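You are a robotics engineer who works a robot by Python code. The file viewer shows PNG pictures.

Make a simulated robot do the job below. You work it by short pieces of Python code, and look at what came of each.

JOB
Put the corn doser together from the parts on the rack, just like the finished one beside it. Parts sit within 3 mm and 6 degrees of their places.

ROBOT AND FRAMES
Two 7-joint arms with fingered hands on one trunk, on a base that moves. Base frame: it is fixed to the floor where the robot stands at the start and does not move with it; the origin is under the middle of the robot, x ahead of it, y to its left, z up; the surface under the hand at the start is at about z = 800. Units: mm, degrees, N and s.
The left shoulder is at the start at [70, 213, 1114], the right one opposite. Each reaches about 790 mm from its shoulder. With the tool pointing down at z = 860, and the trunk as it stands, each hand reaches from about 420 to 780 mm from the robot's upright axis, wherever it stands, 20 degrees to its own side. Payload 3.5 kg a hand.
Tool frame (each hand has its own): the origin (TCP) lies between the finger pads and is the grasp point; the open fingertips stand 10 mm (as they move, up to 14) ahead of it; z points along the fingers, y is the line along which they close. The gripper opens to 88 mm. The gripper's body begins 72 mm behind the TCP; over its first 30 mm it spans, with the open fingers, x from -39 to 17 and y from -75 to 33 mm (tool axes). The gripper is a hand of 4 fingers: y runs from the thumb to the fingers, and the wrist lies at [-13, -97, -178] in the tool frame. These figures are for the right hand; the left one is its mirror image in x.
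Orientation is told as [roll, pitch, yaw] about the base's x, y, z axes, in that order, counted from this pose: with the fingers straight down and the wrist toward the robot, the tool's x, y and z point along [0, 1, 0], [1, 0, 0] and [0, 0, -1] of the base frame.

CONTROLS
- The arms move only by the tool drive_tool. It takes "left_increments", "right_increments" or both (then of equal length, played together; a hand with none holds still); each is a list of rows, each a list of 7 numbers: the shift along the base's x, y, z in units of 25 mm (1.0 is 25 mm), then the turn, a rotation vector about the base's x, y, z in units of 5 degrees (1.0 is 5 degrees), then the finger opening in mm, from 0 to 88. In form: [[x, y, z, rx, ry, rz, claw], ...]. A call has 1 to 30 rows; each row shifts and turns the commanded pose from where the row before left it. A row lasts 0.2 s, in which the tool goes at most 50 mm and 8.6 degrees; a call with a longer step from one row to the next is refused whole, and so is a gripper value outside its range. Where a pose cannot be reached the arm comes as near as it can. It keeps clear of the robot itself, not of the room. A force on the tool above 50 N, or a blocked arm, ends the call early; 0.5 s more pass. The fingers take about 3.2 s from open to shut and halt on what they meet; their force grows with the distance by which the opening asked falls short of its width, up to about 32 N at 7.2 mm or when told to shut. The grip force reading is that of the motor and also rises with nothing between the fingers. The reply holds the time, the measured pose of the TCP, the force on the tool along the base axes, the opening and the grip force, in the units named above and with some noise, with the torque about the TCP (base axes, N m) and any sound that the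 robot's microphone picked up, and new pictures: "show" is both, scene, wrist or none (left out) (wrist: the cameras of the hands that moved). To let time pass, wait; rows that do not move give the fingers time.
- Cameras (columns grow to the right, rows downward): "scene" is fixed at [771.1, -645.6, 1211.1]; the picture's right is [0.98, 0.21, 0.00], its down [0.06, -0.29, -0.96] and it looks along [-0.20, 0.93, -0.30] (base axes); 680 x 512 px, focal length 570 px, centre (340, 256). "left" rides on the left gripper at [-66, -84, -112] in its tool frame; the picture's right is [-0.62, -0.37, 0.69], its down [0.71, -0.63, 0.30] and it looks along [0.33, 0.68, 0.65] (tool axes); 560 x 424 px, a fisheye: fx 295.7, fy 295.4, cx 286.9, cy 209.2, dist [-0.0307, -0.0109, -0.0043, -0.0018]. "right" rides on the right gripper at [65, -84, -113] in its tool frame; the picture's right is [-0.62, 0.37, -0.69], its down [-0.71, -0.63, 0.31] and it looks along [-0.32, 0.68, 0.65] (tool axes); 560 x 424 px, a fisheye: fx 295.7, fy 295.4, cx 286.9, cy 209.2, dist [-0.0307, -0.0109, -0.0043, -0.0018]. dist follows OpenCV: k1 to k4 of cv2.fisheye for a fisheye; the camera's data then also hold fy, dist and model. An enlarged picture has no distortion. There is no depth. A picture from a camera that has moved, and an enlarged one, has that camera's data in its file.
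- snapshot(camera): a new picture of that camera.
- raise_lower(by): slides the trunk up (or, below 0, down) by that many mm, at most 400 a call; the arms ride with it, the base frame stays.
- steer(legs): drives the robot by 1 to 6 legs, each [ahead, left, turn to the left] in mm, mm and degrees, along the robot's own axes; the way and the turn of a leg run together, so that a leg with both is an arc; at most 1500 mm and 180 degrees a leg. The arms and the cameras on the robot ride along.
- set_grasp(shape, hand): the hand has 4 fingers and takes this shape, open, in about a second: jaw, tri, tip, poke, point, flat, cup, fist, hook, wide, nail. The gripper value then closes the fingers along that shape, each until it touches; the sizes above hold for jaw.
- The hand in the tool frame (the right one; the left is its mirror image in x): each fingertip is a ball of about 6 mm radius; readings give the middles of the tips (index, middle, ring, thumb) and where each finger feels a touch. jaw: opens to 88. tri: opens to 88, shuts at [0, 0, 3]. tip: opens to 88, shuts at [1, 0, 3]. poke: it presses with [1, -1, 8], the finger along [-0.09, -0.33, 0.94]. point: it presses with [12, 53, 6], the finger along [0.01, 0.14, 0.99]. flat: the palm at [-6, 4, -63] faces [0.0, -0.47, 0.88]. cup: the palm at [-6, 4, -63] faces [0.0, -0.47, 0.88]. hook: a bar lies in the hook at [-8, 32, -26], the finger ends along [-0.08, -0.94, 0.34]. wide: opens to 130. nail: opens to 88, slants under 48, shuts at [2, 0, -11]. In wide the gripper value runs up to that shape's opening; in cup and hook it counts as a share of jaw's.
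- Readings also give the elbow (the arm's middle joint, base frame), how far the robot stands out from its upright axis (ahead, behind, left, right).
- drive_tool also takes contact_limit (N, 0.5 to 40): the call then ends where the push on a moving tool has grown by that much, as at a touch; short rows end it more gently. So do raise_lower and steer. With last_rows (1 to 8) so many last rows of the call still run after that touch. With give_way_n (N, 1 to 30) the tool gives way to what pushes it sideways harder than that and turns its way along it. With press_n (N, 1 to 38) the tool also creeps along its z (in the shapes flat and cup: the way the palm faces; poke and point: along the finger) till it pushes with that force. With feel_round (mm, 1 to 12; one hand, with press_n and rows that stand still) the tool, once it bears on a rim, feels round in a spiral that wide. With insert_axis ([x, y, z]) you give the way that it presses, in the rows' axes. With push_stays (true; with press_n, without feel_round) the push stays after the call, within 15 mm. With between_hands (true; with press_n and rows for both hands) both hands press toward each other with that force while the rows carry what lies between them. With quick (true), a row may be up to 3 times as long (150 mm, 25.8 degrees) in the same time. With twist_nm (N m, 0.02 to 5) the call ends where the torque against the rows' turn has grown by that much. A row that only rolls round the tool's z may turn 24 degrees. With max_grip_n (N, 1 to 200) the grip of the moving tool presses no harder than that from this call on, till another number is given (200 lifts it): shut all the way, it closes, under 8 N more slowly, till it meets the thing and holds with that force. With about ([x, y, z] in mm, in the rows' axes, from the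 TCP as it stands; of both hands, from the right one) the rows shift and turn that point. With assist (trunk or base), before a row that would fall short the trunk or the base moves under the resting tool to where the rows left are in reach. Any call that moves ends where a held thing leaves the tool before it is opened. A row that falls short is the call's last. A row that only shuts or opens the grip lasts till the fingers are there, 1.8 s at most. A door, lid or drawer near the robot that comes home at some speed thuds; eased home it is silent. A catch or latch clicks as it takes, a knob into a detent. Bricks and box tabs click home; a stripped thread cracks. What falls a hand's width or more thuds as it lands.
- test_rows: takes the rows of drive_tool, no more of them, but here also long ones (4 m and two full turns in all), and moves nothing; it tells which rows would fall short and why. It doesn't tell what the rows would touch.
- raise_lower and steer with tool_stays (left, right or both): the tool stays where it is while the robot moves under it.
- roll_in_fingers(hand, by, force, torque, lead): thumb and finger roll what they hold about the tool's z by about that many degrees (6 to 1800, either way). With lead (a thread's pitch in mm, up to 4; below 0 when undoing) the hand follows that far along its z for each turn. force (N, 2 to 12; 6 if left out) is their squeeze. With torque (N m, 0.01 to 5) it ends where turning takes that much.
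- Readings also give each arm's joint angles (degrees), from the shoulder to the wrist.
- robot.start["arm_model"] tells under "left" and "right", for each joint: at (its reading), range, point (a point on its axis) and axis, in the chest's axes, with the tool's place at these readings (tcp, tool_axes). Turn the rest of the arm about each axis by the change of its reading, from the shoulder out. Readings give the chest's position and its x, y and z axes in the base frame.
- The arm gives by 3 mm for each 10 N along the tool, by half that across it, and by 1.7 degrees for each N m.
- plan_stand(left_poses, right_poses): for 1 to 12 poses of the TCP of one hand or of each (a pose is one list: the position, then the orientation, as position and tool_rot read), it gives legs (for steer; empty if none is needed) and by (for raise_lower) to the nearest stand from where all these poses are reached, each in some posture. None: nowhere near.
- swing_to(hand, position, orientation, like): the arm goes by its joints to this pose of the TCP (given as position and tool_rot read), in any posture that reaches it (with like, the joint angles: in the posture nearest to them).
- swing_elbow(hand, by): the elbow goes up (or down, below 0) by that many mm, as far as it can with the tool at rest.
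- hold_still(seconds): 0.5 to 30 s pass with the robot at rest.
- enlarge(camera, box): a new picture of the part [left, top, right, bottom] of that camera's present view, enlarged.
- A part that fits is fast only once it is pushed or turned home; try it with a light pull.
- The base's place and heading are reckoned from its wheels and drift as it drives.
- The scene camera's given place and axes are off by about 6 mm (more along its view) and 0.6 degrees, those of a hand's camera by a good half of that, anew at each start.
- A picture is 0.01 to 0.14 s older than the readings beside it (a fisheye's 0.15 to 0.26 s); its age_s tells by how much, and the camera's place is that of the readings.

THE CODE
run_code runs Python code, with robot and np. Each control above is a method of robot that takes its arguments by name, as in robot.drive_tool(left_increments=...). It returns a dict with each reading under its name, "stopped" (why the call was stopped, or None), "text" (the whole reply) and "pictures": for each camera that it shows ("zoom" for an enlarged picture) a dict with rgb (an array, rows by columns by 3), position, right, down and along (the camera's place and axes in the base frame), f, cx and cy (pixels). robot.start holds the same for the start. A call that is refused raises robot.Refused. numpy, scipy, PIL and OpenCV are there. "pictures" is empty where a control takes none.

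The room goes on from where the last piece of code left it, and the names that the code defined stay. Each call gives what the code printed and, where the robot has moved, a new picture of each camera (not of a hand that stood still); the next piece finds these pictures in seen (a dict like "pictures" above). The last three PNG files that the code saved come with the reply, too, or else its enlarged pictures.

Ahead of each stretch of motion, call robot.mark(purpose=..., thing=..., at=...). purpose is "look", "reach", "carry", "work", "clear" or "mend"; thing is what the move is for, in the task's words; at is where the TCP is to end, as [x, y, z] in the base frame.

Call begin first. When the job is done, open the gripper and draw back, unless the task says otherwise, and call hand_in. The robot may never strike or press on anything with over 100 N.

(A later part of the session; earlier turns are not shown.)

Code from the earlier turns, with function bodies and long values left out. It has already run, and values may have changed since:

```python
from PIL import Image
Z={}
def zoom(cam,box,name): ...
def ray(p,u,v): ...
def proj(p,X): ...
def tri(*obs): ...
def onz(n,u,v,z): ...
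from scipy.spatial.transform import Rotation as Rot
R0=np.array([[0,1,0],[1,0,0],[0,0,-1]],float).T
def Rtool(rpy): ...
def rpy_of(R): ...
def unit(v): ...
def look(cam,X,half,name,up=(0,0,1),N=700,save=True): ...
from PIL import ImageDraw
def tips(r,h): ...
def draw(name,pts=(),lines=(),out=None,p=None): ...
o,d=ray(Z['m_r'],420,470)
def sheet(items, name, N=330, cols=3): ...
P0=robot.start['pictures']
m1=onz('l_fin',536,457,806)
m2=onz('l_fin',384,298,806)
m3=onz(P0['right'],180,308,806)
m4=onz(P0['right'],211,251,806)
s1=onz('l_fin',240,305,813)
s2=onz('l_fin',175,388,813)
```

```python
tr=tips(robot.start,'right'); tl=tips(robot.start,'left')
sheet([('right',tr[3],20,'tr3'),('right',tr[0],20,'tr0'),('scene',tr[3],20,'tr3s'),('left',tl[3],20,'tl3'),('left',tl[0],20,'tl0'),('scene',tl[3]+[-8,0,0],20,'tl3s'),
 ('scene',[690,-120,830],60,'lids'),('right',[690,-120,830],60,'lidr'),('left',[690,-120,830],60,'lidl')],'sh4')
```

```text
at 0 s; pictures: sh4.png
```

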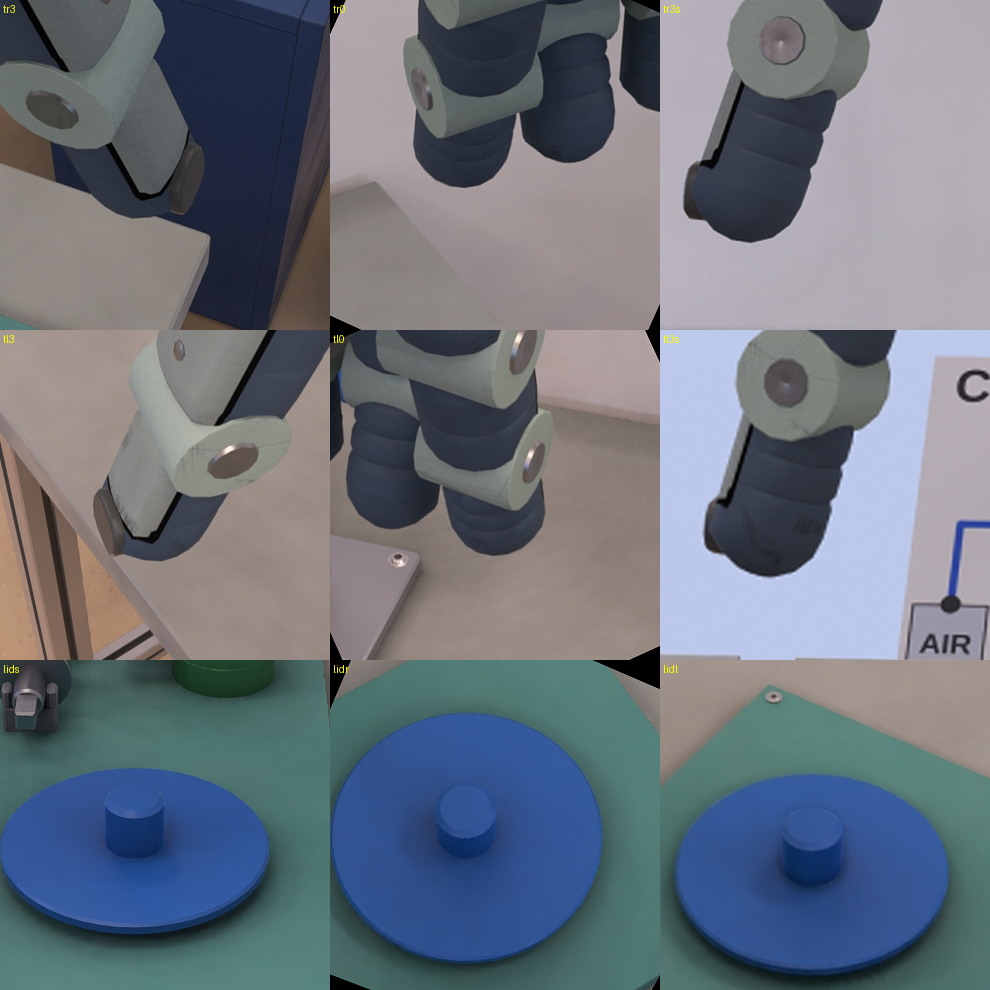

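```python
from scipy.optimize import least_squares
OBS=[]
def ob(pt,*L):
    for n,u,v in L: OBS.append((pt,Z[n],u,v))
ob('sA',('b_r',103,373),('b_l',179,512),('b_s',107,299))
ob('sB',('b_r',525,472),('b_l',594,404),('b_s',183,493))
ob('sC',('b_r',605,211),('b_l',472,187),('b_s',525,458))
ob('sD',('b_r',206,123),('b_l',83,280))
ob('m1',('m1s',67,163),('m1l',823,165))
ob('m2',('m2s',62,500),('m2r',508,452),('m2l',822,494))
ob('m3',('m3s',64,821),('m3r',520,807),('m3l',874,822))
ob('m4',('m4r',496,139),('m4l',848,166))
ob('ms1',('ms1s',93,533),('ms1r',529,450),('ms1l',824,485))
ob('ms2',('ms2s',79,866),('ms2r',527,786),('ms2l',825,821))
ob('cap',('caps',131,168),('capr',506.5,125),('capl',816.5,154.5))
ob('sv',('svs',131,480),('svr',519,443),('svl',818,467))
ob('red',('crs',129,725),('crr',465,703),('crl',744,805))
ob('hub',('crr',562,861),('crl',897,802))
ob('lid',('lids',134,799),('lidr',466,809),('lidl',812,828))
ob('top',('h_s',247,230),('h_r',470,238),('h_l',451,224))
ob('tr3',('tr3s',751,187),('tr3',137,162)); ob('tl3',('tl3s',770,521),('tl3',156,506))
ob('tr0',('tr0',464,137)); ob('tl0',('tl0',496,505))
KNOWN={'tr3':tr[3],'tl3':tl[3],'tr0':tr[0],'tl0':tl[0]}
CAL={c:np.zeros(6) for c in ['scene','left','right']}
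def corr(p,cal=None,cam=None):
    c=(cal or CAL)[cam or p['cam']]
    Rc=p.get('Rc'); 
    if Rc is None: Rc=np.array([p['right'],p['down'],p['along']]).T
    dR=Rot.from_rotvec(Rc@np.radians(c[3:])).as_matrix()
    q=dict(p); q['position']=p['position']+Rc@c[:3]
    for k in ['right','down','along']: q[k]=dR@p[k]
    return q
def bundle():
    global CAL,PT
    names=sorted({o[0] for o in OBS})
    X0=[]
    for n in names:
        L=[(o[1],o[2],o[3]) for o in OBS if o[0]==n]
        X0.append(KNOWN[n] if n in KNOWN else tri(*L)[0])
    def unpack(x):
        return {c:x[6*i:6*i+6] for i,c in enumerate(['scene','left','right'])},{n:x[18+3*i:21+3*i] for i,n in enumerate(names)}
    def res(x):
        cal,P=unpack(x); r=[]
        for n,p,u,v in OBS:
            q=corr(p,cal); dist=np.linalg.norm(P[n]-q['position'])
            r+=list((proj(q,P[n])[0]-[u,v])/q['f']*dist/0.35)
        r+=list(cal['scene']/[5,5,8,.5,.5,.5])+list(cal['left']/[2.5,2.5,4,.3,.3,.3])+list(cal['right']/[2.5,2.5,4,.3,.3,.3])
        for n in KNOWN: r+=list((P[n]-KNOWN[n])/0.7)
        for g in (['sA','sB','sC','sD','ms1','ms2'],['m1','m2','m3','m4']):
            z=np.array([P[n][2] for n in g]); r+=list((z-z.mean())/0.1)
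        r+=list((P['top'][:2]-np.mean([P[n][:2] for n in ['sA','sB','sC','sD']],0))/0.5)
        return np.array(r)
    s=least_squares(res,np.r_[np.zeros(18),np.ravel(X0)])
    CAL,PT=unpack(s.x); sd=np.sqrt(np.diag(np.linalg.inv(s.jac.T@s.jac))); cs,ps=unpack(sd)
    print('cost',s.cost,len(s.fun),len(s.x),'max',np.abs(s.fun).max())
    for c in CAL: print(c,CAL[c].round(2),cs[c].round(2))
    for n in names: print(n,PT[n].round(1),ps[n].round(1))
np.set_printoptions(suppress=True,linewidth=160,precision=3)
bundle()
```

```text
cost 10.259855807176482 142 78 max 1.5585862230632623
scene [ 2.85  0.35 -5.19  0.2   0.77 -0.27] [1.71 1.06 2.67 0.04 0.11 0.1 ]
left [-2.41 -1.28 -1.16 -0.05  0.28 -0.23] [0.57 0.69 0.86 0.13 0.1  0.08]
right [-1.19  3.9   0.84 -0.15 -0.17 -0.4 ] [0.57 0.62 0.8  0.12 0.1  0.08]
cap [677.8  91.8 832.5] [1.1 0.7 1.5]
hub [608.5 144.2 824. ] [1.  0.6 1.7]
lid [ 690.1 -114.2  838.4] [1.2 1.  1.5]
m1 [555.8 359.5 810.7] [1.  1.  1.5]
m2 [700.7 377.8 810.7] [1.2 1.2 1.5]
m3 [ 626.8 -203.   810.7] [1.2 1.2 1.5]
m4 [ 772.1 -184.8  810.7] [1.5 1.2 1.5]
ms1 [794.6 481.4 810.1] [1.5 1.6 1.6]
ms2 [783.1 572.7 810.1] [1.5 1.9 1.6]
red [605.6 192.2 851.6] [0.9 0.6 1.4]
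sA [803.5 171.7 810.1] [1.4 0.9 1.6]
sB [815.1  80.3 810.2] [1.4 0.9 1.6]
sC [886.8  89.3 810.2] [1.6 1.  1.7]
sD [875.2 180.7 810.1] [1.6 1.  1.6]
sv [667.9 214.2 838.6] [1.  0.7 1.4]
tl0 [ 529.8  287.3 1155.4] [0.6 0.5 0.6]
tl3 [ 430.3  291.9 1156.6] [0.6 0.6 0.5]
top [845.1 130.5 993.6] [1.4 0.8 1.2]
tr0 [ 614.   -82.2 1219.3] [0.6 0.6 0.6]
tr3 [ 514.5  -87.4 1219.9] [0.6 0.6 0.5]
at 0 s; pictures: none, as the robot has not moved
```

```python
TH=np.radians(7.2)
U=np.array([np.cos(TH),np.sin(TH),0]);V=np.array([-np.sin(TH),np.cos(TH),0]);W=np.array([0,0,1.])
RL=np.array([U,V,W]).T; O=np.array([845.1,130.5,0])
def loc(X): return ((np.array(X,float)-O)@RL)
def glo(x): return np.array(x,float)@RL.T+O
for n in Z:
    if 'cam' not in Z[n]: Z[n]['cam']={'s':'scene','r':'right','l':'left'}[n[0]]
def C(n): return corr(Z[n])
def T(*obs):
    X,r=tri(*[(C(n),u,v) for n,u,v in obs]); return loc(X).round(1),r
def onp(n,u,v,ax,val):
    o,d=ray(C(n),u,v); o=loc(o); d=d@RL; return (o+d*(val-o[ax])/d[ax]).round(1)
for n in PT: print(n,loc(PT[n]).round(1))
print('rear face',T(('h_s',307,576),('h_r',621,397)))
print('front face',onp('h_l',94,413,0,0))
print('sq end top',T(('a_r',641,390),('a_l',523,175),('s_a',146,348)))
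print('tip',T(('a_r',101,240),('a_l',148,514)))
print('disc',T(('a_r',527,360),('a_l',455,241)))
print('spout top',T(('a_r',486,71),('a_l',197,132),('s_a',519,124)))
print('spout outlet',T(('a_r',440,217),('a_l',297,235)))
def circ(c,r,ax,n=48):
    t=np.linspace(0,2*np.pi,n); a=np.eye(3)[ax] if isinstance(ax,int) else unit(ax)
    e1=unit(np.cross(a,[0.3,0.5,0.81])); e2=np.cross(a,e1)
    return glo(np.array(c)+r*(np.outer(np.cos(t),e1)+np.outer(np.sin(t),e2)))
def ov(name,lines=(),pts=(),out=None): draw(name,[glo(p) for p in pts],lines,out,p=C(name))
look('scene',[645,320,865],70,'hop_s'); look('left',[645,320,865],70,'hop_l'); look('scene',[825,530,1045],80,'mod_s')
```

```text
cap [-170.8  -17.5  832.5]
hub [-233.    43.3  824. ]
lid [-184.4 -223.3  838.4]
m1 [-258.4  263.5  810.7]
m2 [-112.2  263.4  810.7]
m3 [-258.4 -303.5  810.7]
m4 [-112.  -303.6  810.7]
ms1 [ -6.1 354.4 810.1]
ms2 [ -6.1 446.4 810.1]
red [-229.9   91.2  851.6]
sA [-36.1  46.1 810.1]
sB [-36.  -46.  810.2]
sC [ 36.2 -46.1 810.2]
sD [ 36.1  46.1 810.1]
sv [-165.3  105.2  838.6]
tl0 [-293.2  195.1 1155.4]
tl3 [-391.3  212.1 1156.6]
top [  0.    0.  993.6]
tr0 [-255.9 -182.  1219.3]
tr3 [-355.3 -174.7 1219.9]
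rear face (array([  0.2, -44.3, 950.3]), [0.1, 0.1])
front face [  0.   99.6 949.9]
sq end top (array([-230. , -153.9,  830.8]), [0.6, 0.5, 0.3])
tip (array([-231.3,   20.1,  829.5]), [0.2, 0.2])
disc (array([-230. , -118.7,  827.6]), [0.4, 0.4])
spout top (array([-149.8,  -81.1,  850.2]), [0.4, 0.4, 0.4])
spout outlet (array([-195.4,  -80.3,  836.2]), [0.1, 0.1])
at 0 s; pictures: hop_s.png, hop_l.png, mod_s.png
```

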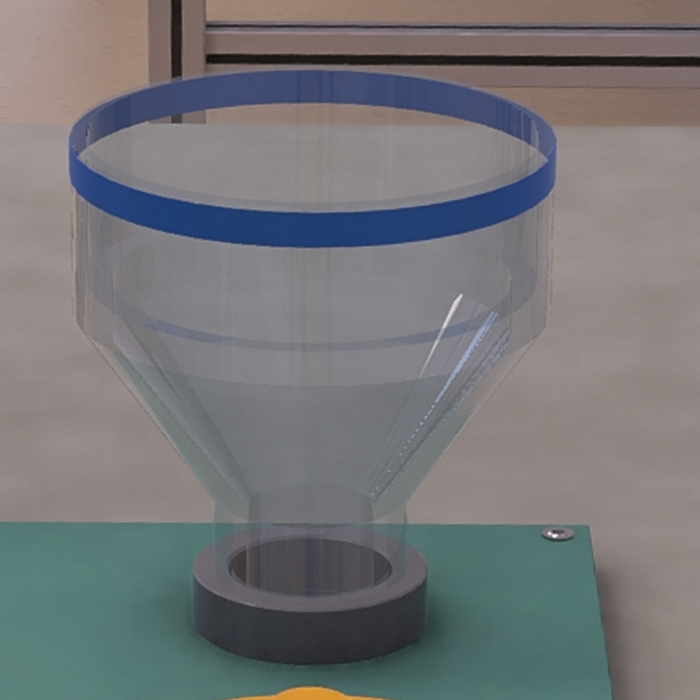

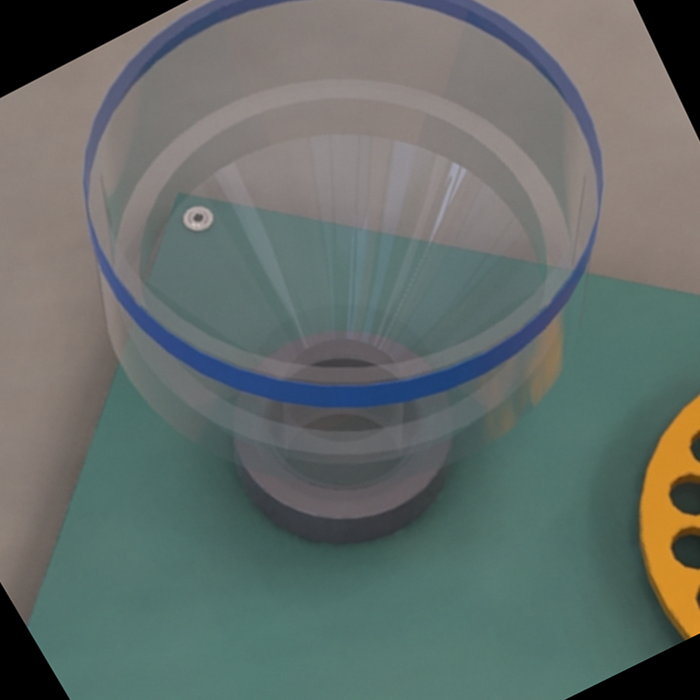

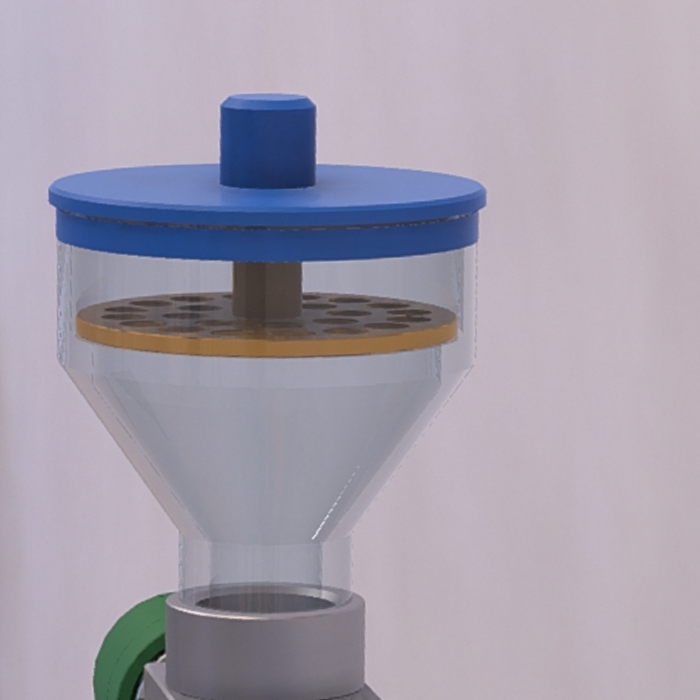

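```python
def width(n,u1,v1,u2,v2,Xl):
    p=C(n); d=(glo(Xl)-p['position'])@p['along']; return round(float(np.hypot(u2-u1,v2-v1)/p['f']*d),1)
hp=T(('hop_s',313,141),('hop_l',343,184)); print('hopper rim',hp, width('hop_s',69,141,557,141,hp[0]), width('hop_l',84,184,603,184,hp[0]))
hv=hp[0][1]
print('ring top',onp('hop_s',310,566,1,hv),width('hop_s',192,566,428,566,hp[0]),width('hop_s',229,566,391,566,hp[0]),'neck',width('hop_s',214,530,408,530,hp[0]))
print('cyl bottom',onp('hop_s',76,320,1,hv),'neck top',onp('hop_s',214,505,1,hv),'ring bottom',onp('hop_s',311,664,1,hv-23.5))
M=[30,400.4,1045]
for nm,u,v in [('knobtop',268,99),('lid top edge',49,187),('lid bottom',50,203),('band bot',57,238),('sieve top',76,316),('sieve bot',76,332),('cyl bot',59,360),('necktop',178,535),('collar top',166,602)]:
    print(nm,onp('mod_s',u,v,1,400.4))
print('lid d',width('mod_s',49,190,487,190,M),'knob',width('mod_s',220,140,316,140,M),'sieve',width('mod_s',76,320,458,320,M),'sknob',width('mod_s',232,290,302,290,M))
print('top collar',width('h_s',104,232,390,232,[0,0,993]),width('h_s',146,236,349,236,[0,0,993]),width('h_s',135,230,360,230,[0,0,993]))
print('rear collar',width('h_s',195,576,419,576,[0,-44,950]),width('h_s',214,576,400,576,[0,-44,950]))
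print('block',onp('h_r',335,322,0,-23),onp('h_r',552,379,0,-23),onp('h_r',539,507,0,-23),T(('h_r',552,379),('h_s',142,414),('h_l',577,317)))
print('front ring',onp('h_l',86,352,0,-10),onp('h_l',137,345,0,-10),width('h_r',145,214,128,343,[0,93,950]))
print('model crank face',onp('m_r2',539,408,0,30),onp('s_fin2',342,293,0,30),T(('m_r2',539,408),('s_fin2',342,293)))
print('model cap face',T(('m_r2',465,361),('s_fin2',327,268)),'red end',T(('m_r2',606,608),('s_fin2',328,445)))
print('model spout outlet',onp('m_r2',102,272,0,30))
print('cap d',width('capr',428,125,585,125,[-171,-17,832]),'hole',width('capr',482,125,531,125,[-171,-17,832]))
print('spout d',width('s_a',421,124,617,124,[-150,-81,850]),'outlet d',width('a_l',316,202,275,266,[-195,-80,836]),width('s_a',322,116,322,226,[-195,-80,836]))
print('spout bottom',onp('s_a',514,327,1,-81-23.5),'line',onp('s_a',514,277,1,-81-23.5),onp('s_a',518,184,1,-81-23.5))
print('disc',width('s_a',87,275,234,275,[-230,-119,828]),'journal',width('s_a',124,325,181,325,[-230,-140,828]),'sq',width('s_a',127,360,165,360,[-230,-154,828]),'flight',width('s_a',121,180,234,180,[-230,-80,828]))
for nm,u,v in [('tip',98,240),('fl1',138,208),('fl2',203,225),('fl3',266,243),('fl4',331,261),('fl5',397,280),('fl6',462,298),('disc a',519,358),('disc b',531,361),('jend',596,379),('sqend',641,391)]:
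    print(nm,onp('a_r',u,v,2,828))
print('shaft',width('a_r',362,303,354,330,[-230,-60,828]))
print('hub d',width('crl',863,802,931,802,[-233,43,824]),'red',width('crs',104,780,155,780,[-230,91,840]),'red bottom',onp('crs',129,831,1,91-8))
print([onp('crr',u,v,2,824) for u,v in [(565,843),(583,864),(560,880),(542,858)]])
print('lid',onp('s_lid',342,143,1,-223.3),onp('s_lid',342,268,1,-223.3-11),onp('s_lid',342,403,1,-223.3-49),onp('s_lid',342,424,1,-223.3-50))
print('sieve',onp('svs',131,540,1,105.2-8),onp('svs',131,594,1,105.2-43.5),onp('svs',131,603,1,105.2-43.5))
print('table edge',onp('a_r',300,550,2,801),onp('a_r',650,650,2,801))
Z['sc0']=dict(P0['scene'],cam='scene');Z['r0']=dict(P0['right'],cam='right');Z['l0']=dict(P0['left'],cam='left')
print('table back',onp('sc0',600,345,2,801),onp('sc0',540,261,2,801),onp('sc0',329,254,2,801),onp('r0',286,181,2,801))
```

```text
hopper rim (array([-166.2,  215.2,  911.3]), [1.4, 1.4]) 96.8 96.9
ring top [-165.3  215.2  821.6] 46.8 32.1 neck 38.5
cyl bottom [-212.5  215.2  874.5] neck top [-184.8  215.2  834.8] ring bottom [-165.   191.7  809.8]
knobtop [  30.   400.4 1109.7]
lid top edge [ -20.2  400.4 1090.2]
lid bottom [ -20.   400.4 1086.5]
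band bot [ -18.4  400.4 1078.5]
sieve top [ -14.   400.4 1060.6]
sieve bot [ -14.   400.4 1056.9]
cyl bot [ -17.9  400.4 1050.5]
necktop [   9.6  400.4 1009.4]
collar top [  6.8 400.4 993.9]
lid d 100.6 knob 22.0 sieve 87.7 sknob 16.1
top collar 46.0 32.6 36.2
rear collar 34.8 28.9
block [-23.   28.8 974.6] [-23.  -30.  973.6] [-23.  -29.8 925.2] (array([-22.7, -29.3, 973.3]), [0.6, 0.3, 0.5])
front ring [-10.  101.6 977.2] [-10.   88.3 976.9] 37.1
model crank face [ 30.  317.4 949.6] [ 30.  319.9 949.2] (array([ 29.6, 316.9, 950. ]), [0.1, 0.1])
model cap face (array([ 29.4, 344.9, 950.9]), [0.0, 0.0]) red end (array([ 22.1, 281.8, 911.6]), [1.0, 1.0])
model spout outlet [ 30.  513.1 903.2]
cap d 47.4 hole 14.8
spout d 46.0 outlet d 24.6 26.1
spout bottom [-149.6 -104.5  810.8] line [-150.  -104.5  823.8] [-149.9 -104.5  847.8]
disc 33.4 journal 12.6 sq 8.2 flight 27.0
tip [-230.9   21.6  828. ]
fl1 [-217.   13.  828.]
fl2 [-216.5   -8.6  828. ]
fl3 [-216.5  -29.6  828. ]
fl4 [-216.3  -51.   828. ]
fl5 [-216.3  -72.7  828. ]
fl6 [-216.2  -93.8  828. ]
disc a [-229.9 -116.1  828. ]
disc b [-229.7 -119.9  828. ]
jend [-229.5 -140.6  828. ]
sqend [-229.2 -154.8  828. ]
shaft 8.8
hub d 20.9 red 15.8 red bottom [-229.4   83.   819.3]
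[array([-228.4,   47.1,  824. ]), array([-228.8,   38.5,  824. ]), array([-237.4,   39. ,  824. ]), array([-236.8,   47.9,  824. ])]
lid [-184.6 -223.3  840.5] [-183.7 -234.3  820.2] [-182.  -272.3  819.5] [-181.9 -273.3  815.8]
sieve [-165.1   97.2  822.3] [-165.2   61.7  821. ] [-165.2   61.7  818.1]
table edge [-302.5  -66.8  801. ] [-301.  -180.2  801. ]
table back [196.  120.5 801. ] [215.5 584.8 801. ] [-298.4  588.5  801. ] [ 208.1 -398.2  801. ]
at 0 s; pictures: none, as the robot has not moved
```

```python
AM=robot.start['arm_model']
def fk(h,q):
    m=AM[h]; R=np.eye(3); t=np.zeros(3); pts=[]
    for i in range(7):
        a=unit(m['axis'][i]); p=np.array(m['point'][i]); pts.append(R@p+t)
        Ri=Rot.from_rotvec(a*np.radians(q[i]-m['at'][i])).as_matrix()
        t=R@(p-Ri@p)+t; R=R@Ri
    return R@np.array(m['tcp'])+t, R@np.array(m['tool_axes']).T, pts
def ik(h,p,R,q0=None,tries=6):
    m=AM[h]; lo,hi=np.array(m['range']).T; mid=(lo+hi)/2; best=None
    rng=np.random.default_rng(0)
    for k in range(tries):
        q=np.clip(np.array(q0 if q0 is not None else m['at'],float),lo+1,hi-1) if k==0 else rng.uniform(lo+5,hi-5)
        def f(q):
            P,Rq,_=fk(h,q); return np.r_[P-p,200*Rot.from_matrix(Rq@R.T).as_rotvec(),1.5*((q-mid)/(hi-mid))**5]
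        s=least_squares(f,q,bounds=(lo,hi),max_nfev=40)
        if best is None or s.cost<best.cost: best=s
    q=best.x; return q.round(0),round(float(np.linalg.norm(best.fun[:6])),1),round(float(np.minimum(q-lo,hi-q).min()))
def Rx(a): return Rot.from_euler('x',a,degrees=True).as_matrix()
def Ry(a): return Rot.from_euler('y',a,degrees=True).as_matrix()
def Rz(a): return Rot.from_euler('z',a,degrees=True).as_matrix()
import time
def chk(h,pl,Rl,base=(-640,0),zc=1114,tries=3):
    return ik(h,np.array(pl)-[base[0],base[1],zc],Rl,tries=tries)
t0=time.time()
for nm,h,p,R in [('auger pick','right',[-230,-83,830],R0),('auger ins','right',[0,-160,952],R0),('auger ins2','right',[0,-60,952],R0),('cap pick','right',[-171,-17,826],R0),
  ('cap fit','right',[0,-50,950],Rx(90)@R0),('cap pre','right',[0,-110,950],Rx(90)@R0),('lid pick','right',[-184,-223,832],R0),('lid put','right',[0,0,1120],R0),
  ('hop pick','left',[-165,215,900],R0),('hop put','left',[0,0,1100],R0),('sieve','left',[-165,105,832],R0)]:
    print(nm,chk(h,p,R))
for y in [45,60,90]:
    print('spout',y,chk('left',[-150,-81,843],Rz(y)@R0),chk('left',[0,120,950],Ry(-90)@Rx(-90)@Rz(y)@R0))
for y in [45,90,120,135,150,180,-90,-45]:
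    print('crank',y,chk('right',[-233,43,821],Rz(y)@R0),chk('right',[0,-80,950],Ry(180)@Rx(90)@Rz(y)@R0))
print(time.time()-t0)
```

```text
auger pick (array([120.,   5.,  45., 131.,  57.,  33.,  28.]), 0.0, 13)
auger ins (array([121.,  20.,  48.,  79.,  46.,  -2., -28.]), 0.0, 38)
auger ins2 (array([120.,   4.,  48.,  71.,  48.,  -6., -18.]), 0.0, 27)
cap pick (array([113.,   1.,  52., 110.,  58.,  25.,  16.]), 0.0, 24)
cap fit (array([ 80.,  34.,  62.,  69., -35., -15.,   4.]), 0.0, 49)
cap pre (array([ 79.,  40.,  64.,  67., -36., -23.,   5.]), 0.0, 48)
lid pick (array([123.,  44.,  34., 127.,  39.,  33., -21.]), 0.0, 17)
lid put (array([132., -15.,  36.,  43.,  49., -41., -19.]), 0.0, 8)
hop pick (array([128.,  47.,  47., 126.,  53.,  22., -19.]), 0.0, 18)
hop put (array([130., -13.,  44.,  45.,  55., -33., -23.]), 0.0, 10)
sieve (array([120.,  13.,  40., 119.,  45.,  28.,   7.]), 0.0, 25)
spout 45 (array([ 50., -13., 120.,  74.,  -0., 115., -84.]), 17.0, 0) (array([ 55.,  20., 115.,  29., -34., -68., -40.]), 0.0, 27)
spout 60 (array([ 55., -23., 123.,  52.,  -1., 115., -73.]), 32.0, 0) (array([ 60.,  30.,  91.,  43., -47., -45., -17.]), 0.0, 37)
spout 90 (array([ 54., -23., 128.,  47.,  -7., 115., -56.]), 62.3, 0) (array([ 77.,  42.,  68.,  67., -33., -25.,   3.]), 0.0, 51)
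crank 45 (array([100.,  16.,  65., 117.,  42.,  29., -43.]), 0.0, 27) (array([  85.,    9.,   58.,   11.,   -0., -103.,  120.]), 34.3, 9)
crank 90 (array([101.,  20.,  61., 104.,  26.,  -7., -93.]), 0.0, 40) (array([ 97.,  22.,  55.,  44.,  12., -67.,  72.]), 0.0, 42)
crank 120 (array([ 108.,    7.,   46.,   91.,   12.,  -35., -110.]), 0.0, 30) (array([ 93.,  35.,  69.,  66.,  16., -37.,  42.]), 0.0, 58)
crank 135 (array([ 108.,    1.,   43.,   84.,   10.,  -48., -120.]), 0.0, 24) (array([ 92.,  39.,  67.,  73.,   4., -28.,  34.]), 0.0, 62)
crank 150 (array([ 109.,   -6.,   37.,   77.,    6.,  -59., -128.]), 0.0, 17) (array([ 84.,  42.,  74.,  76.,  -1., -22.,  18.]), 0.0, 65)
crank 180 (array([ 109.,  -20.,   22.,   65.,  -14.,  -76., -137.]), 0.0, 3) (array([ 80.,  37.,  63.,  69., -35., -19.,   4.]), 0.0, 49)
crank -90 (array([108., -23.,  58.,  79.,  84., -26.,  91.]), 40.1, 0) (array([  62.,    9.,  125.,   11.,   -0.,  -95., -108.]), 36.3, 9)
crank -45 (array([108., -23.,  61.,  92.,  84.,  -1.,  65.]), 13.6, 0) (array([  69.,   11.,  108.,   11.,   -0., -108., -149.]), 71.7, 7)
4.045644760131836
at 0 s; pictures: none, as the robot has not moved
```

```python
def rodr(a,th):
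    K=np.array([[0,-a[2],a[1]],[a[2],0,-a[0]],[-a[1],a[0],0]])
    return np.eye(3)+np.sin(th)[:,None,None]*K+(1-np.cos(th))[:,None,None]*(K@K)
def fkv(h,Q):
    m=AM[h]; n=len(Q); R=np.tile(np.eye(3),(n,1,1)); t=np.zeros((n,3)); Ps=[];As=[]
    for i in range(7):
        a=unit(m['axis'][i]); p=np.array(m['point'][i]); Ps.append(R@p+t); As.append(R@a)
        Ri=rodr(a,np.radians(Q[:,i]-m['at'][i]))
        t=np.einsum('nij,nj->ni',R,p-Ri@p)+t; R=R@Ri
    return R@np.array(m['tcp'])+t,R@np.array(m['tool_axes']).T,np.stack(Ps,1),np.stack(As,1)
SEEDS=np.array([[120,20,48,90,50,0,0],[80,35,62,70,-35,-15,4],[100,15,55,90,15,-30,-100],[55,0,110,80,-10,70,-60],[60,20,50,110,-40,50,0],[95,25,60,60,10,-50,60],[110,0,60,90,70,20,60]],float)
def ikv(h,P,Rm,margin=10,seeds=SEEDS,it=40):
    lo,hi=np.array(AM[h]['range']).T; lo=lo+margin; hi=hi-margin; lo[3]=max(lo[3],25); mid=(lo+hi)/2
    n=len(P); k=len(seeds); P=np.repeat(P,k,0); Rm=np.repeat(Rm,k,0); Q=np.tile(seeds,(n,1))
    for j in range(it):
        p,R,Ps,As=fkv(h,Q)
        e=np.c_[P-p,200*Rot.from_matrix(Rm@R.transpose(0,2,1)).as_rotvec()]
        J=np.concatenate([np.cross(As,p[:,None]-Ps),200*As],2).transpose(0,2,1)
        g=np.einsum('nij,ni->nj',J,e); blocked=((Q<=lo)&(g<0))|((Q>=hi)&(g>0)); J=J*(~blocked)[:,None,:]
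        dq=np.einsum('nij,ni->nj',J,np.linalg.solve(J@J.transpose(0,2,1)+400*np.eye(6),e[...,None])[...,0])
        dq=np.degrees(dq); dq*=np.minimum(1,20/(np.abs(dq).max(1,keepdims=True)+1e-9)); Q=np.clip(Q+dq,lo,hi)
    err=np.linalg.norm(e,axis=1).reshape(n,k); b=err.argmin(1)
    return err.min(1),Q.reshape(n,k,7)[np.arange(n),b]
def tochest(p,R,st):
    Rb=Rz(st[2]); return Rb.T@(np.array(p,float)-[st[0],st[1],st[3]]),Rb.T@R
import itertools
FS=Ry(-90)@Rx(-90)
def Rsp(psi,beta): return Rz(psi)@Rx(beta)@R0
print(Rsp(90,30)[:,2])
stands=list(itertools.product([-680,-640,-600],[-120,-60,0],[-7.2,0,10],[1040,1114]))
gr=list(itertools.product([50,70,90],[0,15,30]))
t0=time.time()
A=[tochest([-150,-81,842],Rsp(*g),s) for s in stands for g in gr]; B=[tochest([0,145,950],FS@Rsp(*g),s) for s in stands for g in gr]
ea,qa=ikv('left',np.array([a[0] for a in A]),np.array([a[1] for a in A]),8); eb,qb=ikv('left',np.array([a[0] for a in B]),np.array([a[1] for a in B]),8)
print(time.time()-t0)
keys=[(s,g) for s in stands for g in gr]
for i in np.argsort(ea+eb)[:50]: print(keys[i],ea[i].round(1),eb[i].round(1),qa[i].round(),qb[i].round())
```

```text
[-0.5    0.    -0.866]
1.2304494380950928
((-600, -120, 0, 1040), (50, 0)) 0.0 0.0 [129. -14.  55. 101.  76. -16.  61.] [ 50.  48. 130.  57.  -8. -65. -45.]
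((-640, -120, -7.2, 1040), (50, 0)) 0.0 0.0 [136. -15.  37. 102.  58. -22.  64.] [ 50.  50. 132.  47. -14. -70. -40.]
((-640, -120, 0, 1040), (50, 0)) 0.0 0.0 [126. -14.  51.  90.  76. -15.  52.] [ 61.  38. 126.  34.   0. -74. -51.]
((-600, -120, -7.2, 1040), (70, 0)) 0.0 0.0 [130. -13.  47.  99.  76. -31.  77.] [ 36.  67. 139.  75.  -6. -51. -29.]
((-600, -120, -7.2, 1114), (50, 0)) 0.0 0.0 [124. -15.  41. 108.  64. -11.  75.] [ 39.  48. 130.  45. -36. -73. -29.]
((-600, -120, -7.2, 1040), (50, 0)) 0.0 0.0 [130.  -6.  52. 109.  76. -15.  67.] [ 42.  59. 129.  62. -31. -62. -29.]
((-640, -120, -7.2, 1040), (70, 0)) 0.0 0.0 [127. -15.  41.  88.  75. -32.  68.] [ 52.  61. 122.  60. -12. -55. -23.]
((-640, -120, -7.2, 1114), (70, 0)) 0.0 0.0 [115. -15.  41.  84.  76. -22.  72.] [ 46.  52. 126.  48.  -9. -63. -32.]
((-600, -120, -7.2, 1114), (70, 0)) 0.0 0.0 [117. -14.  45.  95.  76. -21.  81.] [ 33.  60. 136.  65.  -9. -57. -34.]
((-640, -120, -7.2, 1114), (50, 0)) 0.0 0.2 [115.  -8.  47.  96.  76.  -5.  62.] [ 52.  40. 133.  25.  -4. -84. -53.]
((-600, -120, -7.2, 1040), (50, 15)) 3.5 0.0 [130. -15.  45.  96.  76. -31.  50.] [ 86.  66.  52.  67. -65. -33. -15.]
((-640, -60, -7.2, 1040), (50, 0)) 5.8 0.0 [126. -15.  50.  89.  76. -20.  57.] [ 49.  51. 125.  58. -21. -58. -38.]
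((-600, -120, -7.2, 1114), (50, 15)) 5.9 0.0 [117. -15.  43.  93.  76. -21.  54.] [ 39.  63. 119.  67. -32. -51. -42.]
((-600, -120, -7.2, 1114), (90, 0)) 6.3 0.0 [116. -15.  42.  87.  76. -34.  90.] [ 76.  65.  59.  65. -52. -39.  15.]
((-680, -120, -7.2, 1040), (50, 0)) 0.0 6.4 [124.  -7.  46.  88.  76. -14.  49.] [ 62.  41. 128.  25.   0. -78. -50.]
((-600, -120, 0, 1114), (50, 0)) 6.6 0.0 [115. -15.  52.  97.  76.  -5.  64.] [ 49.  39. 127.  39. -17. -76. -44.]
((-680, -120, -7.2, 1114), (70, 0)) 3.8 4.2 [111. -15.  37.  73.  76. -23.  63.] [ 58.  41. 122.  25.   0. -72. -39.]
((-680, -60, -7.2, 1040), (50, 0)) 8.1 0.0 [122. -15.  47.  78.  76. -19.  48.] [ 58.  41. 127.  38.  -9. -67. -46.]
((-600, -60, -7.2, 1114), (50, 0)) 10.4 0.0 [116. -15.  51.  96.  76. -10.  69.] [ 38.  50. 126.  60. -31. -61. -39.]
((-600, -60, -7.2, 1040), (50, 0)) 11.8 0.0 [127. -15.  56.  96.  76. -19.  64.] [ 46.  59. 118.  71. -34. -51. -32.]
((-680, -120, -7.2, 1040), (70, 0)) 12.6 0.0 [121. -15.  39.  74.  76. -30.  57.] [ 63.  48. 131.  36.  26. -63. -53.]
((-600, -120, -7.2, 1114), (70, 15)) 14.6 0.0 [116. -15.  40.  85.  76. -34.  63.] [ 83.  67.  52.  69. -53. -34. -10.]
((-600, -120, -7.2, 1040), (90, 0)) 15.2 0.0 [126. -15.  44.  87.  76. -42.  82.] [103.  70.  39.  75. -47. -36.  17.]
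((-600, -120, -7.2, 1040), (70, 15)) 15.4 0.0 [128. -15.  41.  89.  76. -42.  59.] [ 77.  78.  84.  83. -19. -38. -25.]
((-640, -120, 0, 1114), (50, 0)) 4.3 12.5 [113. -15.  50.  87.  76.  -5.  55.] [ 57.  33. 127.  25.   0. -79. -57.]
((-640, -120, -7.2, 1040), (50, 15)) 17.8 0.0 [124. -15.  43.  82.  76. -28.  38.] [ 47.  62. 130.  66.  -7. -51. -51.]
((-600, -120, 0, 1114), (70, 0)) 18.4 0.0 [116. -15.  50.  92.  76. -17.  75.] [ 45.  49. 133.  57.  11. -59. -48.]
((-640, -120, 0, 1040), (70, 0)) 20.1 0.0 [126. -15.  48.  86.  76. -26.  64.] [ 69.  41.  86.  34. -54. -56.  13.]
((-640, -120, -7.2, 1114), (70, 15)) 21.2 0.0 [113. -15.  36.  76.  76. -34.  55.] [ 43.  60. 136.  63.  15. -47. -54.]
((-640, -120, -7.2, 1114), (50, 15)) 21.4 0.0 [111. -15.  43.  78.  76. -19.  42.] [ 45.  55. 123.  54. -21. -58. -48.]
((-600, -120, -7.2, 1040), (90, 15)) 21.6 0.0 [126. -15.  36.  83.  76. -55.  70.] [ 89.  79.  82.  83.   6. -39. -18.]
((-600, -60, -7.2, 1040), (70, 0)) 22.0 0.0 [129. -15.  51.  93.  76. -31.  77.] [ 85.  65.  56.  77. -55. -30.  -2.]
((-640, -120, -7.2, 1040), (70, 15)) 23.1 0.0 [125. -15.  36.  81.  76. -42.  52.] [ 94.  65.  52.  65. -44. -37.  -5.]
((-680, -120, -7.2, 1114), (50, 0)) 0.0 23.5 [112.  -7.  45.  85.  76.  -5.  52.] [ 54.  39. 132.  25.   0. -77. -57.]
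((-600, -120, 0, 1040), (50, 15)) 23.7 0.0 [129. -15.  51.  93.  76. -26.  46.] [ 86.  52.  48.  56. -71. -29.  -7.]
((-600, -60, 0, 1040), (50, 0)) 24.1 0.0 [127. -15.  59.  96.  76. -15.  60.] [ 49.  47. 127.  67. -10. -55. -47.]
((-600, -60, -7.2, 1114), (70, 0)) 24.4 0.0 [116. -15.  50.  90.  76. -21.  80.] [ 67.  57.  65.  62. -65. -33.   1.]
((-680, -120, 0, 1040), (50, 0)) 5.0 19.7 [121. -15.  49.  78.  76. -15.  42.] [ 66.  33. 124.  25.   0. -73. -51.]
((-640, -60, -7.2, 1114), (50, 0)) 25.1 0.0 [111. -15.  52.  82.  76.  -7.  57.] [ 45.  42. 130.  44. -17. -69. -47.]
((-640, -60, 0, 1040), (50, 0)) 25.8 0.0 [124. -15.  57.  86.  76. -14.  52.] [ 57.  38. 127.  49.  -3. -62. -51.]
((-640, -60, -7.2, 1114), (70, 0)) 26.6 0.0 [113. -15.  47.  81.  76. -21.  72.] [ 61.  46.  77.  42. -64. -41.  10.]
((-640, -60, 0, 1114), (50, 0)) 28.6 0.0 [111. -15.  55.  83.  76.  -3.  53.] [ 56.  28. 125.  28.  -5. -75. -56.]
((-600, -120, 0, 1040), (90, 0)) 28.6 0.0 [128. -15.  49.  89.  76. -38.  84.] [ 90.  61.  60.  71. -37. -40.  13.]
((-640, -120, 0, 1040), (50, 15)) 28.6 0.0 [125. -15.  48.  84.  76. -24.  38.] [ 57.  50. 127.  58.   6. -53. -61.]
((-680, -120, 0, 1040), (70, 0)) 26.7 2.1 [122. -15.  46.  76.  76. -25.  57.] [ 70.  35. 113.  25.   0. -69. -32.]
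((-640, -120, -7.2, 1114), (90, 15)) 29.1 0.0 [112. -15.  33.  70.  76. -47.  66.] [ 90.  63.  53.  62. -33. -41.   2.]
((-600, -60, 0, 1114), (50, 0)) 29.2 0.0 [114. -15.  57.  93.  76.  -5.  61.] [ 46.  40. 122.  52. -21. -64. -45.]
((-600, -120, 0, 1114), (90, 0)) 29.4 0.0 [115. -15.  48.  86.  76. -29.  87.] [ 75.  54.  62.  58. -50. -41.  16.]
((-680, -120, -7.2, 1114), (70, 15)) 29.6 0.0 [110. -15.  33.  66.  76. -34.  48.] [ 61.  54. 105.  45. -11. -54. -34.]
((-600, -60, -7.2, 1040), (50, 15)) 30.6 0.0 [128. -15.  50.  92.  76. -30.  50.] [ 93.  65.  47.  80. -58. -25. -26.]
at 0 s; pictures: none, as the robot has not moved
```

```python
FC=Ry(180)@Rx(90)
tasks={
 'auger':('right',{0:[([-230,-83,828],R0),([-230,-83,900],R0),([0,-165,950],R0),([0,-62,950],R0)]}),
 'cap':('right',{(y,r):[([-171,-17,826],Rz(y)@R0),([0,-110,950],Ry(r)@Rx(90)@R0),([0,-48,950],Ry(r)@Rx(90)@R0)] for y in [0,30] for r in [0,30]}),
 'crank':('right',{y:[([-233,43,820],Rz(y)@R0),([0,-105,950],FC@Rz(y)@R0),([0,-78,950],FC@Rz(y)@R0)] for y in [135,150]}),
 'lid':('right',{(a,b):[([-184,-223,832],Rz(a)@R0),([0,0,1125],Rz(b)@R0),([0,0,1100],Rz(b)@R0)] for a in [0] for b in [20,50]}),
 'hop':('left',{(a,b):[([-165,215,900],Rz(a)@R0),([0,0,1105],Rz(b)@R0),([0,0,1075],Rz(b)@R0)] for a in [0] for b in [-20,-50]}),
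 'sieve':('left',{0:[([-165,105,832],R0)]}),
 'spout':('left',{(p,b):[([-150,-81,842],Rsp(p,b)),([-150,-81,900],Rsp(p,b)),([0,145,950],FS@Rsp(p,b)),([0,116,950],FS@Rsp(p,b))] for p in [55,70,90] for b in [0,-10,-20]}),
}
stands=list(itertools.product([-690,-660,-630],[-140,-100,-60,-24],[-7.2,0,7],[1060,1114]))
RES={s:{} for s in stands}
t0=time.time()
for nm,(h,opts) in tasks.items():
    A=[tochest(p,R,s) for s in stands for o in opts.values() for p,R in o]
    e,q=ikv(h,np.array([a[0] for a in A]),np.array([a[1] for a in A]),8)
    e=e.reshape(len(stands),len(opts),-1).max(2)
    for i,s in enumerate(stands): RES[s][nm]=(e[i].min().round(1),[k for k,x in zip(opts,e[i]) if x<1])
print(time.time()-t0)
for s in sorted(stands,key=lambda s:sum(v[0] for v in RES[s].values()))[:30]:
    print(s,{k:float(v[0]) for k,v in RES[s].items() if v[0]>0.5},RES[s]['spout'][1],RES[s]['crank'][1])
look('right',[230,0,150],300,'base_r',up=(1,0,0)); look('left',[230,0,150],300,'base_l',up=(1,0,0))
```

```text
6.810583591461182
(-630, -100, 0, 1060) {'lid': 18.3} [(55, -10)] [135]
(-630, -100, 0, 1114) {'lid': 8.0, 'spout': 12.6} [] [135]
(-630, -60, 0, 1114) {'spout': 21.1} [] [135, 150]
(-630, -60, -7.2, 1114) {'lid': 20.1, 'spout': 3.1} [] [135]
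(-630, -100, 7, 1114) {'spout': 26.8} [] [135, 150]
(-630, -100, 7, 1060) {'spout': 27.0} [] [135, 150]
(-630, -24, 0, 1114) {'spout': 28.5} [] [135, 150]
(-630, -60, 7, 1060) {'lid': 4.2, 'spout': 24.5} [] [135, 150]
(-630, -60, -7.2, 1060) {'lid': 30.0} [(55, -10), (55, -20)] [135]
(-660, -24, 0, 1060) {'lid': 9.3, 'spout': 22.5} [] [135, 150]
(-630, -140, 7, 1114) {'spout': 32.2} [] [135]
(-630, -140, 7, 1060) {'lid': 10.2, 'spout': 22.8} [] [135, 150]
(-660, -24, 0, 1114) {'lid': 0.7, 'spout': 32.4} [] [135, 150]
(-660, -60, 0, 1114) {'lid': 11.3, 'spout': 22.0} [] [135, 150]
(-630, -60, 0, 1060) {'lid': 6.5, 'spout': 26.9} [] [135, 150]
(-630, -24, 0, 1060) {'spout': 34.4} [] [135, 150]
(-630, -60, 7, 1114) {'spout': 35.7} [] [135, 150]
(-630, -24, -7.2, 1114) {'lid': 6.1, 'spout': 29.8} [] [135]
(-660, -60, 7, 1060) {'spout': 36.7} [] [135, 150]
(-660, -60, 7, 1114) {'spout': 38.5} [] [135, 150]
(-660, -100, 7, 1114) {'lid': 2.8, 'spout': 36.8} [] [135, 150]
(-630, -24, -7.2, 1060) {'lid': 17.3, 'spout': 23.4} [] [135, 150]
(-660, -24, -7.2, 1060) {'auger': 3.1, 'lid': 35.8, 'spout': 5.1} [] [135]
(-630, -140, 0, 1114) {'crank': 11.2, 'lid': 26.3, 'spout': 6.6} [] []
(-660, -60, 0, 1060) {'lid': 24.7, 'spout': 22.6} [] [135, 150]
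(-690, -24, 0, 1114) {'lid': 13.4, 'spout': 35.8} [] [135, 150]
(-660, -140, 7, 1114) {'lid': 14.2, 'spout': 36.3} [] [135]
(-660, -24, 7, 1060) {'hop': 13.4, 'spout': 37.3} [] [135, 150]
(-660, -24, -7.2, 1114) {'lid': 23.5, 'spout': 27.7} [] [135]
(-660, -100, 7, 1060) {'lid': 16.4, 'spout': 35.5} [] [135, 150]
at 0 s; pictures: base_r.png, base_l.png
```

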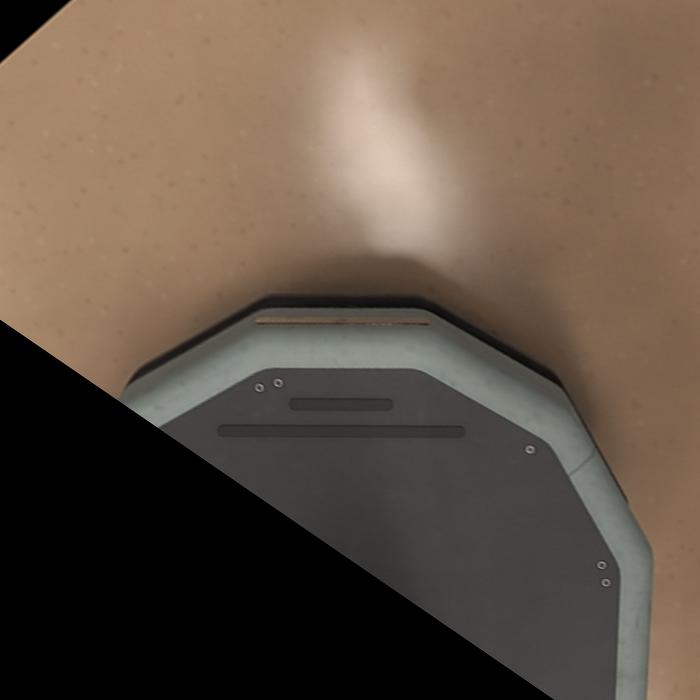

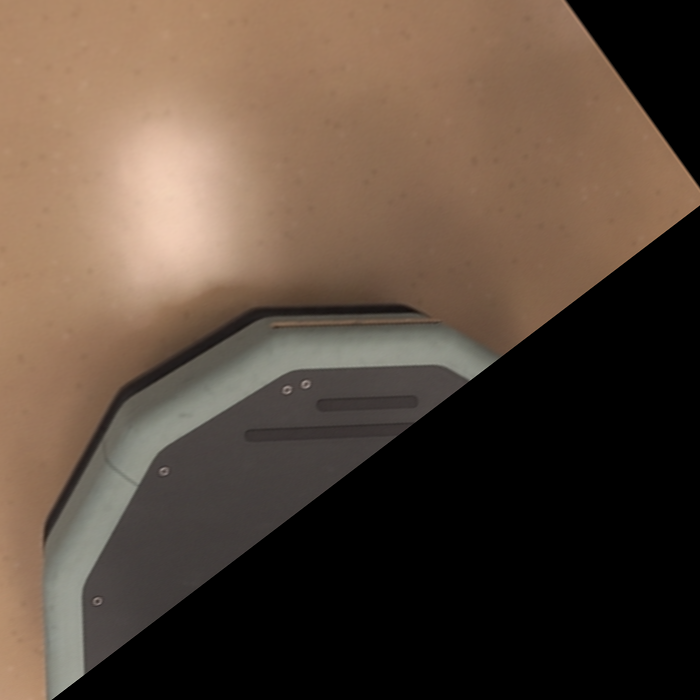

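```python
for n,uv in [('l0',(415,352)),('l0',(385,343)),('l0',(330,385)),('l0',(550,175)),('l0',(535,148)),('r0',(120,318)),('r0',(168,325)),('r0',(142,365)),('r0',(190,360))]:
    print(n,uv,onp(n,*uv,2,20))
SEEDS=np.vstack([SEEDS,[126,-14,45,92,70,-20,60],[85,62,55,67,-55,-33,-10],[50,50,128,57,-10,-60,-40],[130,-10,40,45,50,-40,-20]])
tasks['lidL']=('left',{(a,b):[([-184,-223,832],Rz(a)@R0),([0,0,1125],Rz(b)@R0),([0,0,1100],Rz(b)@R0)] for a in [-40,-60] for b in [-20,-50]})
tasks['lid']=('right',{(a,b):[([-184,-223,832],Rz(a)@R0),([0,0,1120],Rz(b)@R0),([0,0,1100],Rz(b)@R0)] for a in [0] for b in [10,25,40]})
tasks['spout']=('left',{(p,b):[([-150,-81,842],Rsp(p,b)),([-150,-81,870],Rsp(p,b)),([0,145,950],FS@Rsp(p,b)),([0,116,950],FS@Rsp(p,b))] for p in [50,60,70] for b in [0,-10]})
stands=list(itertools.product([-660,-640,-620],[-120,-100,-80,-60],[-7.2,-3.6,0],[1080,1114]))
RES={s:{} for s in stands}
for nm,(h,opts) in tasks.items():
    A=[tochest(p,R,s) for s in stands for o in opts.values() for p,R in o]
    e,q=ikv(h,np.array([a[0] for a in A]),np.array([a[1] for a in A]),7,seeds=SEEDS,it=70)
    e=e.reshape(len(stands),len(opts),-1).max(2)
    for i,s in enumerate(stands): RES[s][nm]=(e[i].min().round(1),[k for k,x in zip(opts,e[i]) if x<1])
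for s in sorted(stands,key=lambda s:sum(v[0] for k,v in RES[s].items() if k!='lid'))[:30]:
    print(s,{k:float(v[0]) for k,v in RES[s].items() if v[0]>0.5},RES[s]['spout'][1],RES[s]['crank'][1])
look('left',glo([-300,350,300]),450,'fl_l',up=(1,0,0)); look('right',glo([-300,-250,300]),450,'fl_r',up=(1,0,0))
```

```text
l0 (415, 352) [-249.3  562.3   20. ]
l0 (385, 343) [-117.1  643.1   20. ]
l0 (330, 385) [ -96.3 1016.4   20. ]
l0 (550, 175) [-257.3 -399.7   20. ]
l0 (535, 148) [-130.1 -471.2   20. ]
r0 (120, 318) [-265.2 -357.1   20. ]
r0 (168, 325) [-166.7 -569.8   20. ]
r0 (142, 365) [-402.8 -540.9   20. ]
r0 (190, 360) [-265.7 -745.1   20. ]
(-640, -60, -7.2, 1080) {'lid': 28.1} [(50, -10)] [135]
(-640, -60, -3.6, 1080) {'lid': 13.8} [(50, -10)] [135]
(-620, -120, 0, 1080) {'lid': 17.5} [(50, 0), (60, -10)] [135]
(-620, -100, -3.6, 1080) {'lid': 21.9} [(50, 0), (50, -10), (60, -10)] [135]
(-620, -100, -3.6, 1114) {'lid': 16.3} [(50, 0), (60, -10)] [135]
(-620, -80, -3.6, 1080) {'lid': 13.1} [(50, -10)] [135]
(-620, -60, -7.2, 1080) {'lid': 18.2} [(50, -10)] [135]
(-620, -60, -7.2, 1114) {'lid': 12.6} [(50, -10)] [135]
(-620, -120, 0, 1114) {'lid': 11.8, 'spout': 0.7} [(50, 0)] [135]
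(-620, -80, 0, 1080) {'spout': 1.0} [] [135, 150]
(-620, -80, -3.6, 1114) {'lid': 7.5, 'spout': 1.4} [] [135]
(-620, -80, -7.2, 1080) {'auger': 0.9, 'crank': 0.6, 'lid': 26.6} [(50, 0), (50, -10), (60, -10)] [135]
(-620, -60, -3.6, 1080) {'lid': 4.3, 'spout': 3.0} [] [135, 150]
(-640, -100, -3.6, 1080) {'auger': 0.6, 'crank': 2.5, 'lid': 32.7} [(50, 0), (60, -10)] []
(-620, -100, 0, 1080) {'lid': 8.2, 'spout': 3.1} [] [135]
(-640, -80, -3.6, 1080) {'lid': 22.4, 'spout': 3.6} [] [135]
(-640, -60, -7.2, 1114) {'crank': 1.1, 'lid': 22.4, 'spout': 2.5} [] []
(-640, -120, 0, 1080) {'lid': 26.2, 'spout': 3.7} [] [135]
(-640, -100, 0, 1080) {'lid': 17.0, 'spout': 3.7} [] [135]
(-620, -80, -7.2, 1114) {'crank': 3.8, 'lid': 21.0} [(50, 0), (50, -10), (60, -10)] []
(-640, -100, -3.6, 1114) {'crank': 5.9, 'lid': 25.4, 'spout': 0.6} [(50, 0)] []
(-620, -100, 0, 1114) {'lid': 2.6, 'spout': 6.5} [] [135]
(-640, -60, 0, 1080) {'spout': 8.7} [] [135, 150]
(-640, -60, -3.6, 1114) {'lid': 8.1, 'spout': 9.1} [] [135]
(-640, -80, -3.6, 1114) {'lid': 16.7, 'spout': 9.3} [] [135]
(-620, -120, -3.6, 1114) {'crank': 9.8, 'lid': 25.2} [(50, 0), (60, 0), (60, -10), (70, -10)] []
(-620, -80, 0, 1114) {'spout': 10.4} [] [135, 150]
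(-660, -100, 0, 1080) {'lid': 26.4, 'spout': 10.6} [] [135]
(-620, -60, -3.6, 1114) {'spout': 10.6} [] [135, 150]
(-640, -80, 0, 1080) {'lid': 7.8, 'spout': 10.7} [] [135, 150]
at 0 s; pictures: fl_l.png, fl_r.png
```

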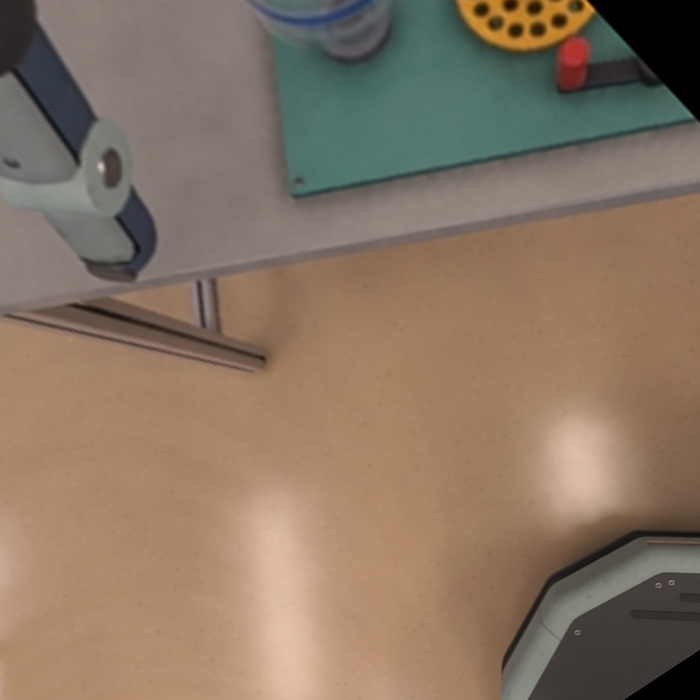

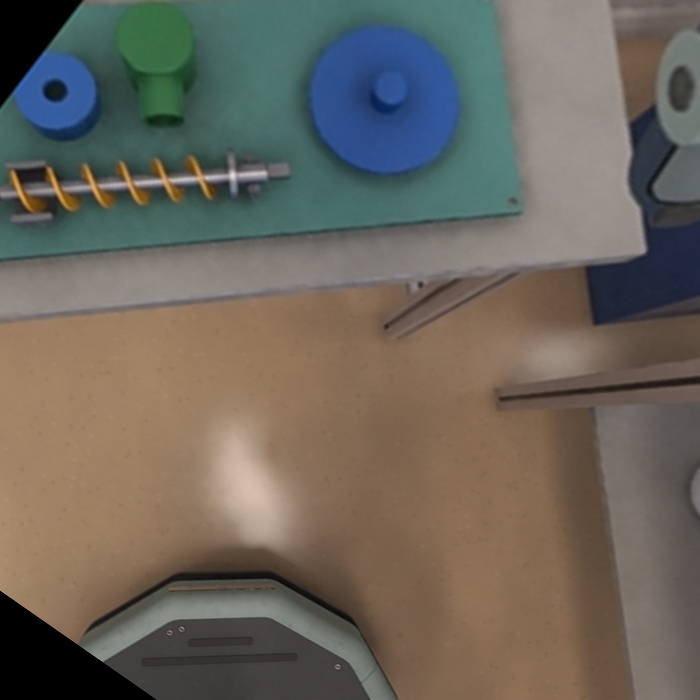

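```python
v=look('right',glo([-420,-560,700]),330,'furn')
ov('furn',lines=[glo([[-403,-541,0],[-403,-541,1400]])],pts=[[-403,-541,z] for z in range(0,1400,100)])
Image.fromarray(P0['right']['rgb']).resize((1120,848)).save('r0big.png')
```

```text
at 0 s; pictures: furn.png, furn_o.png, r0big.png
```

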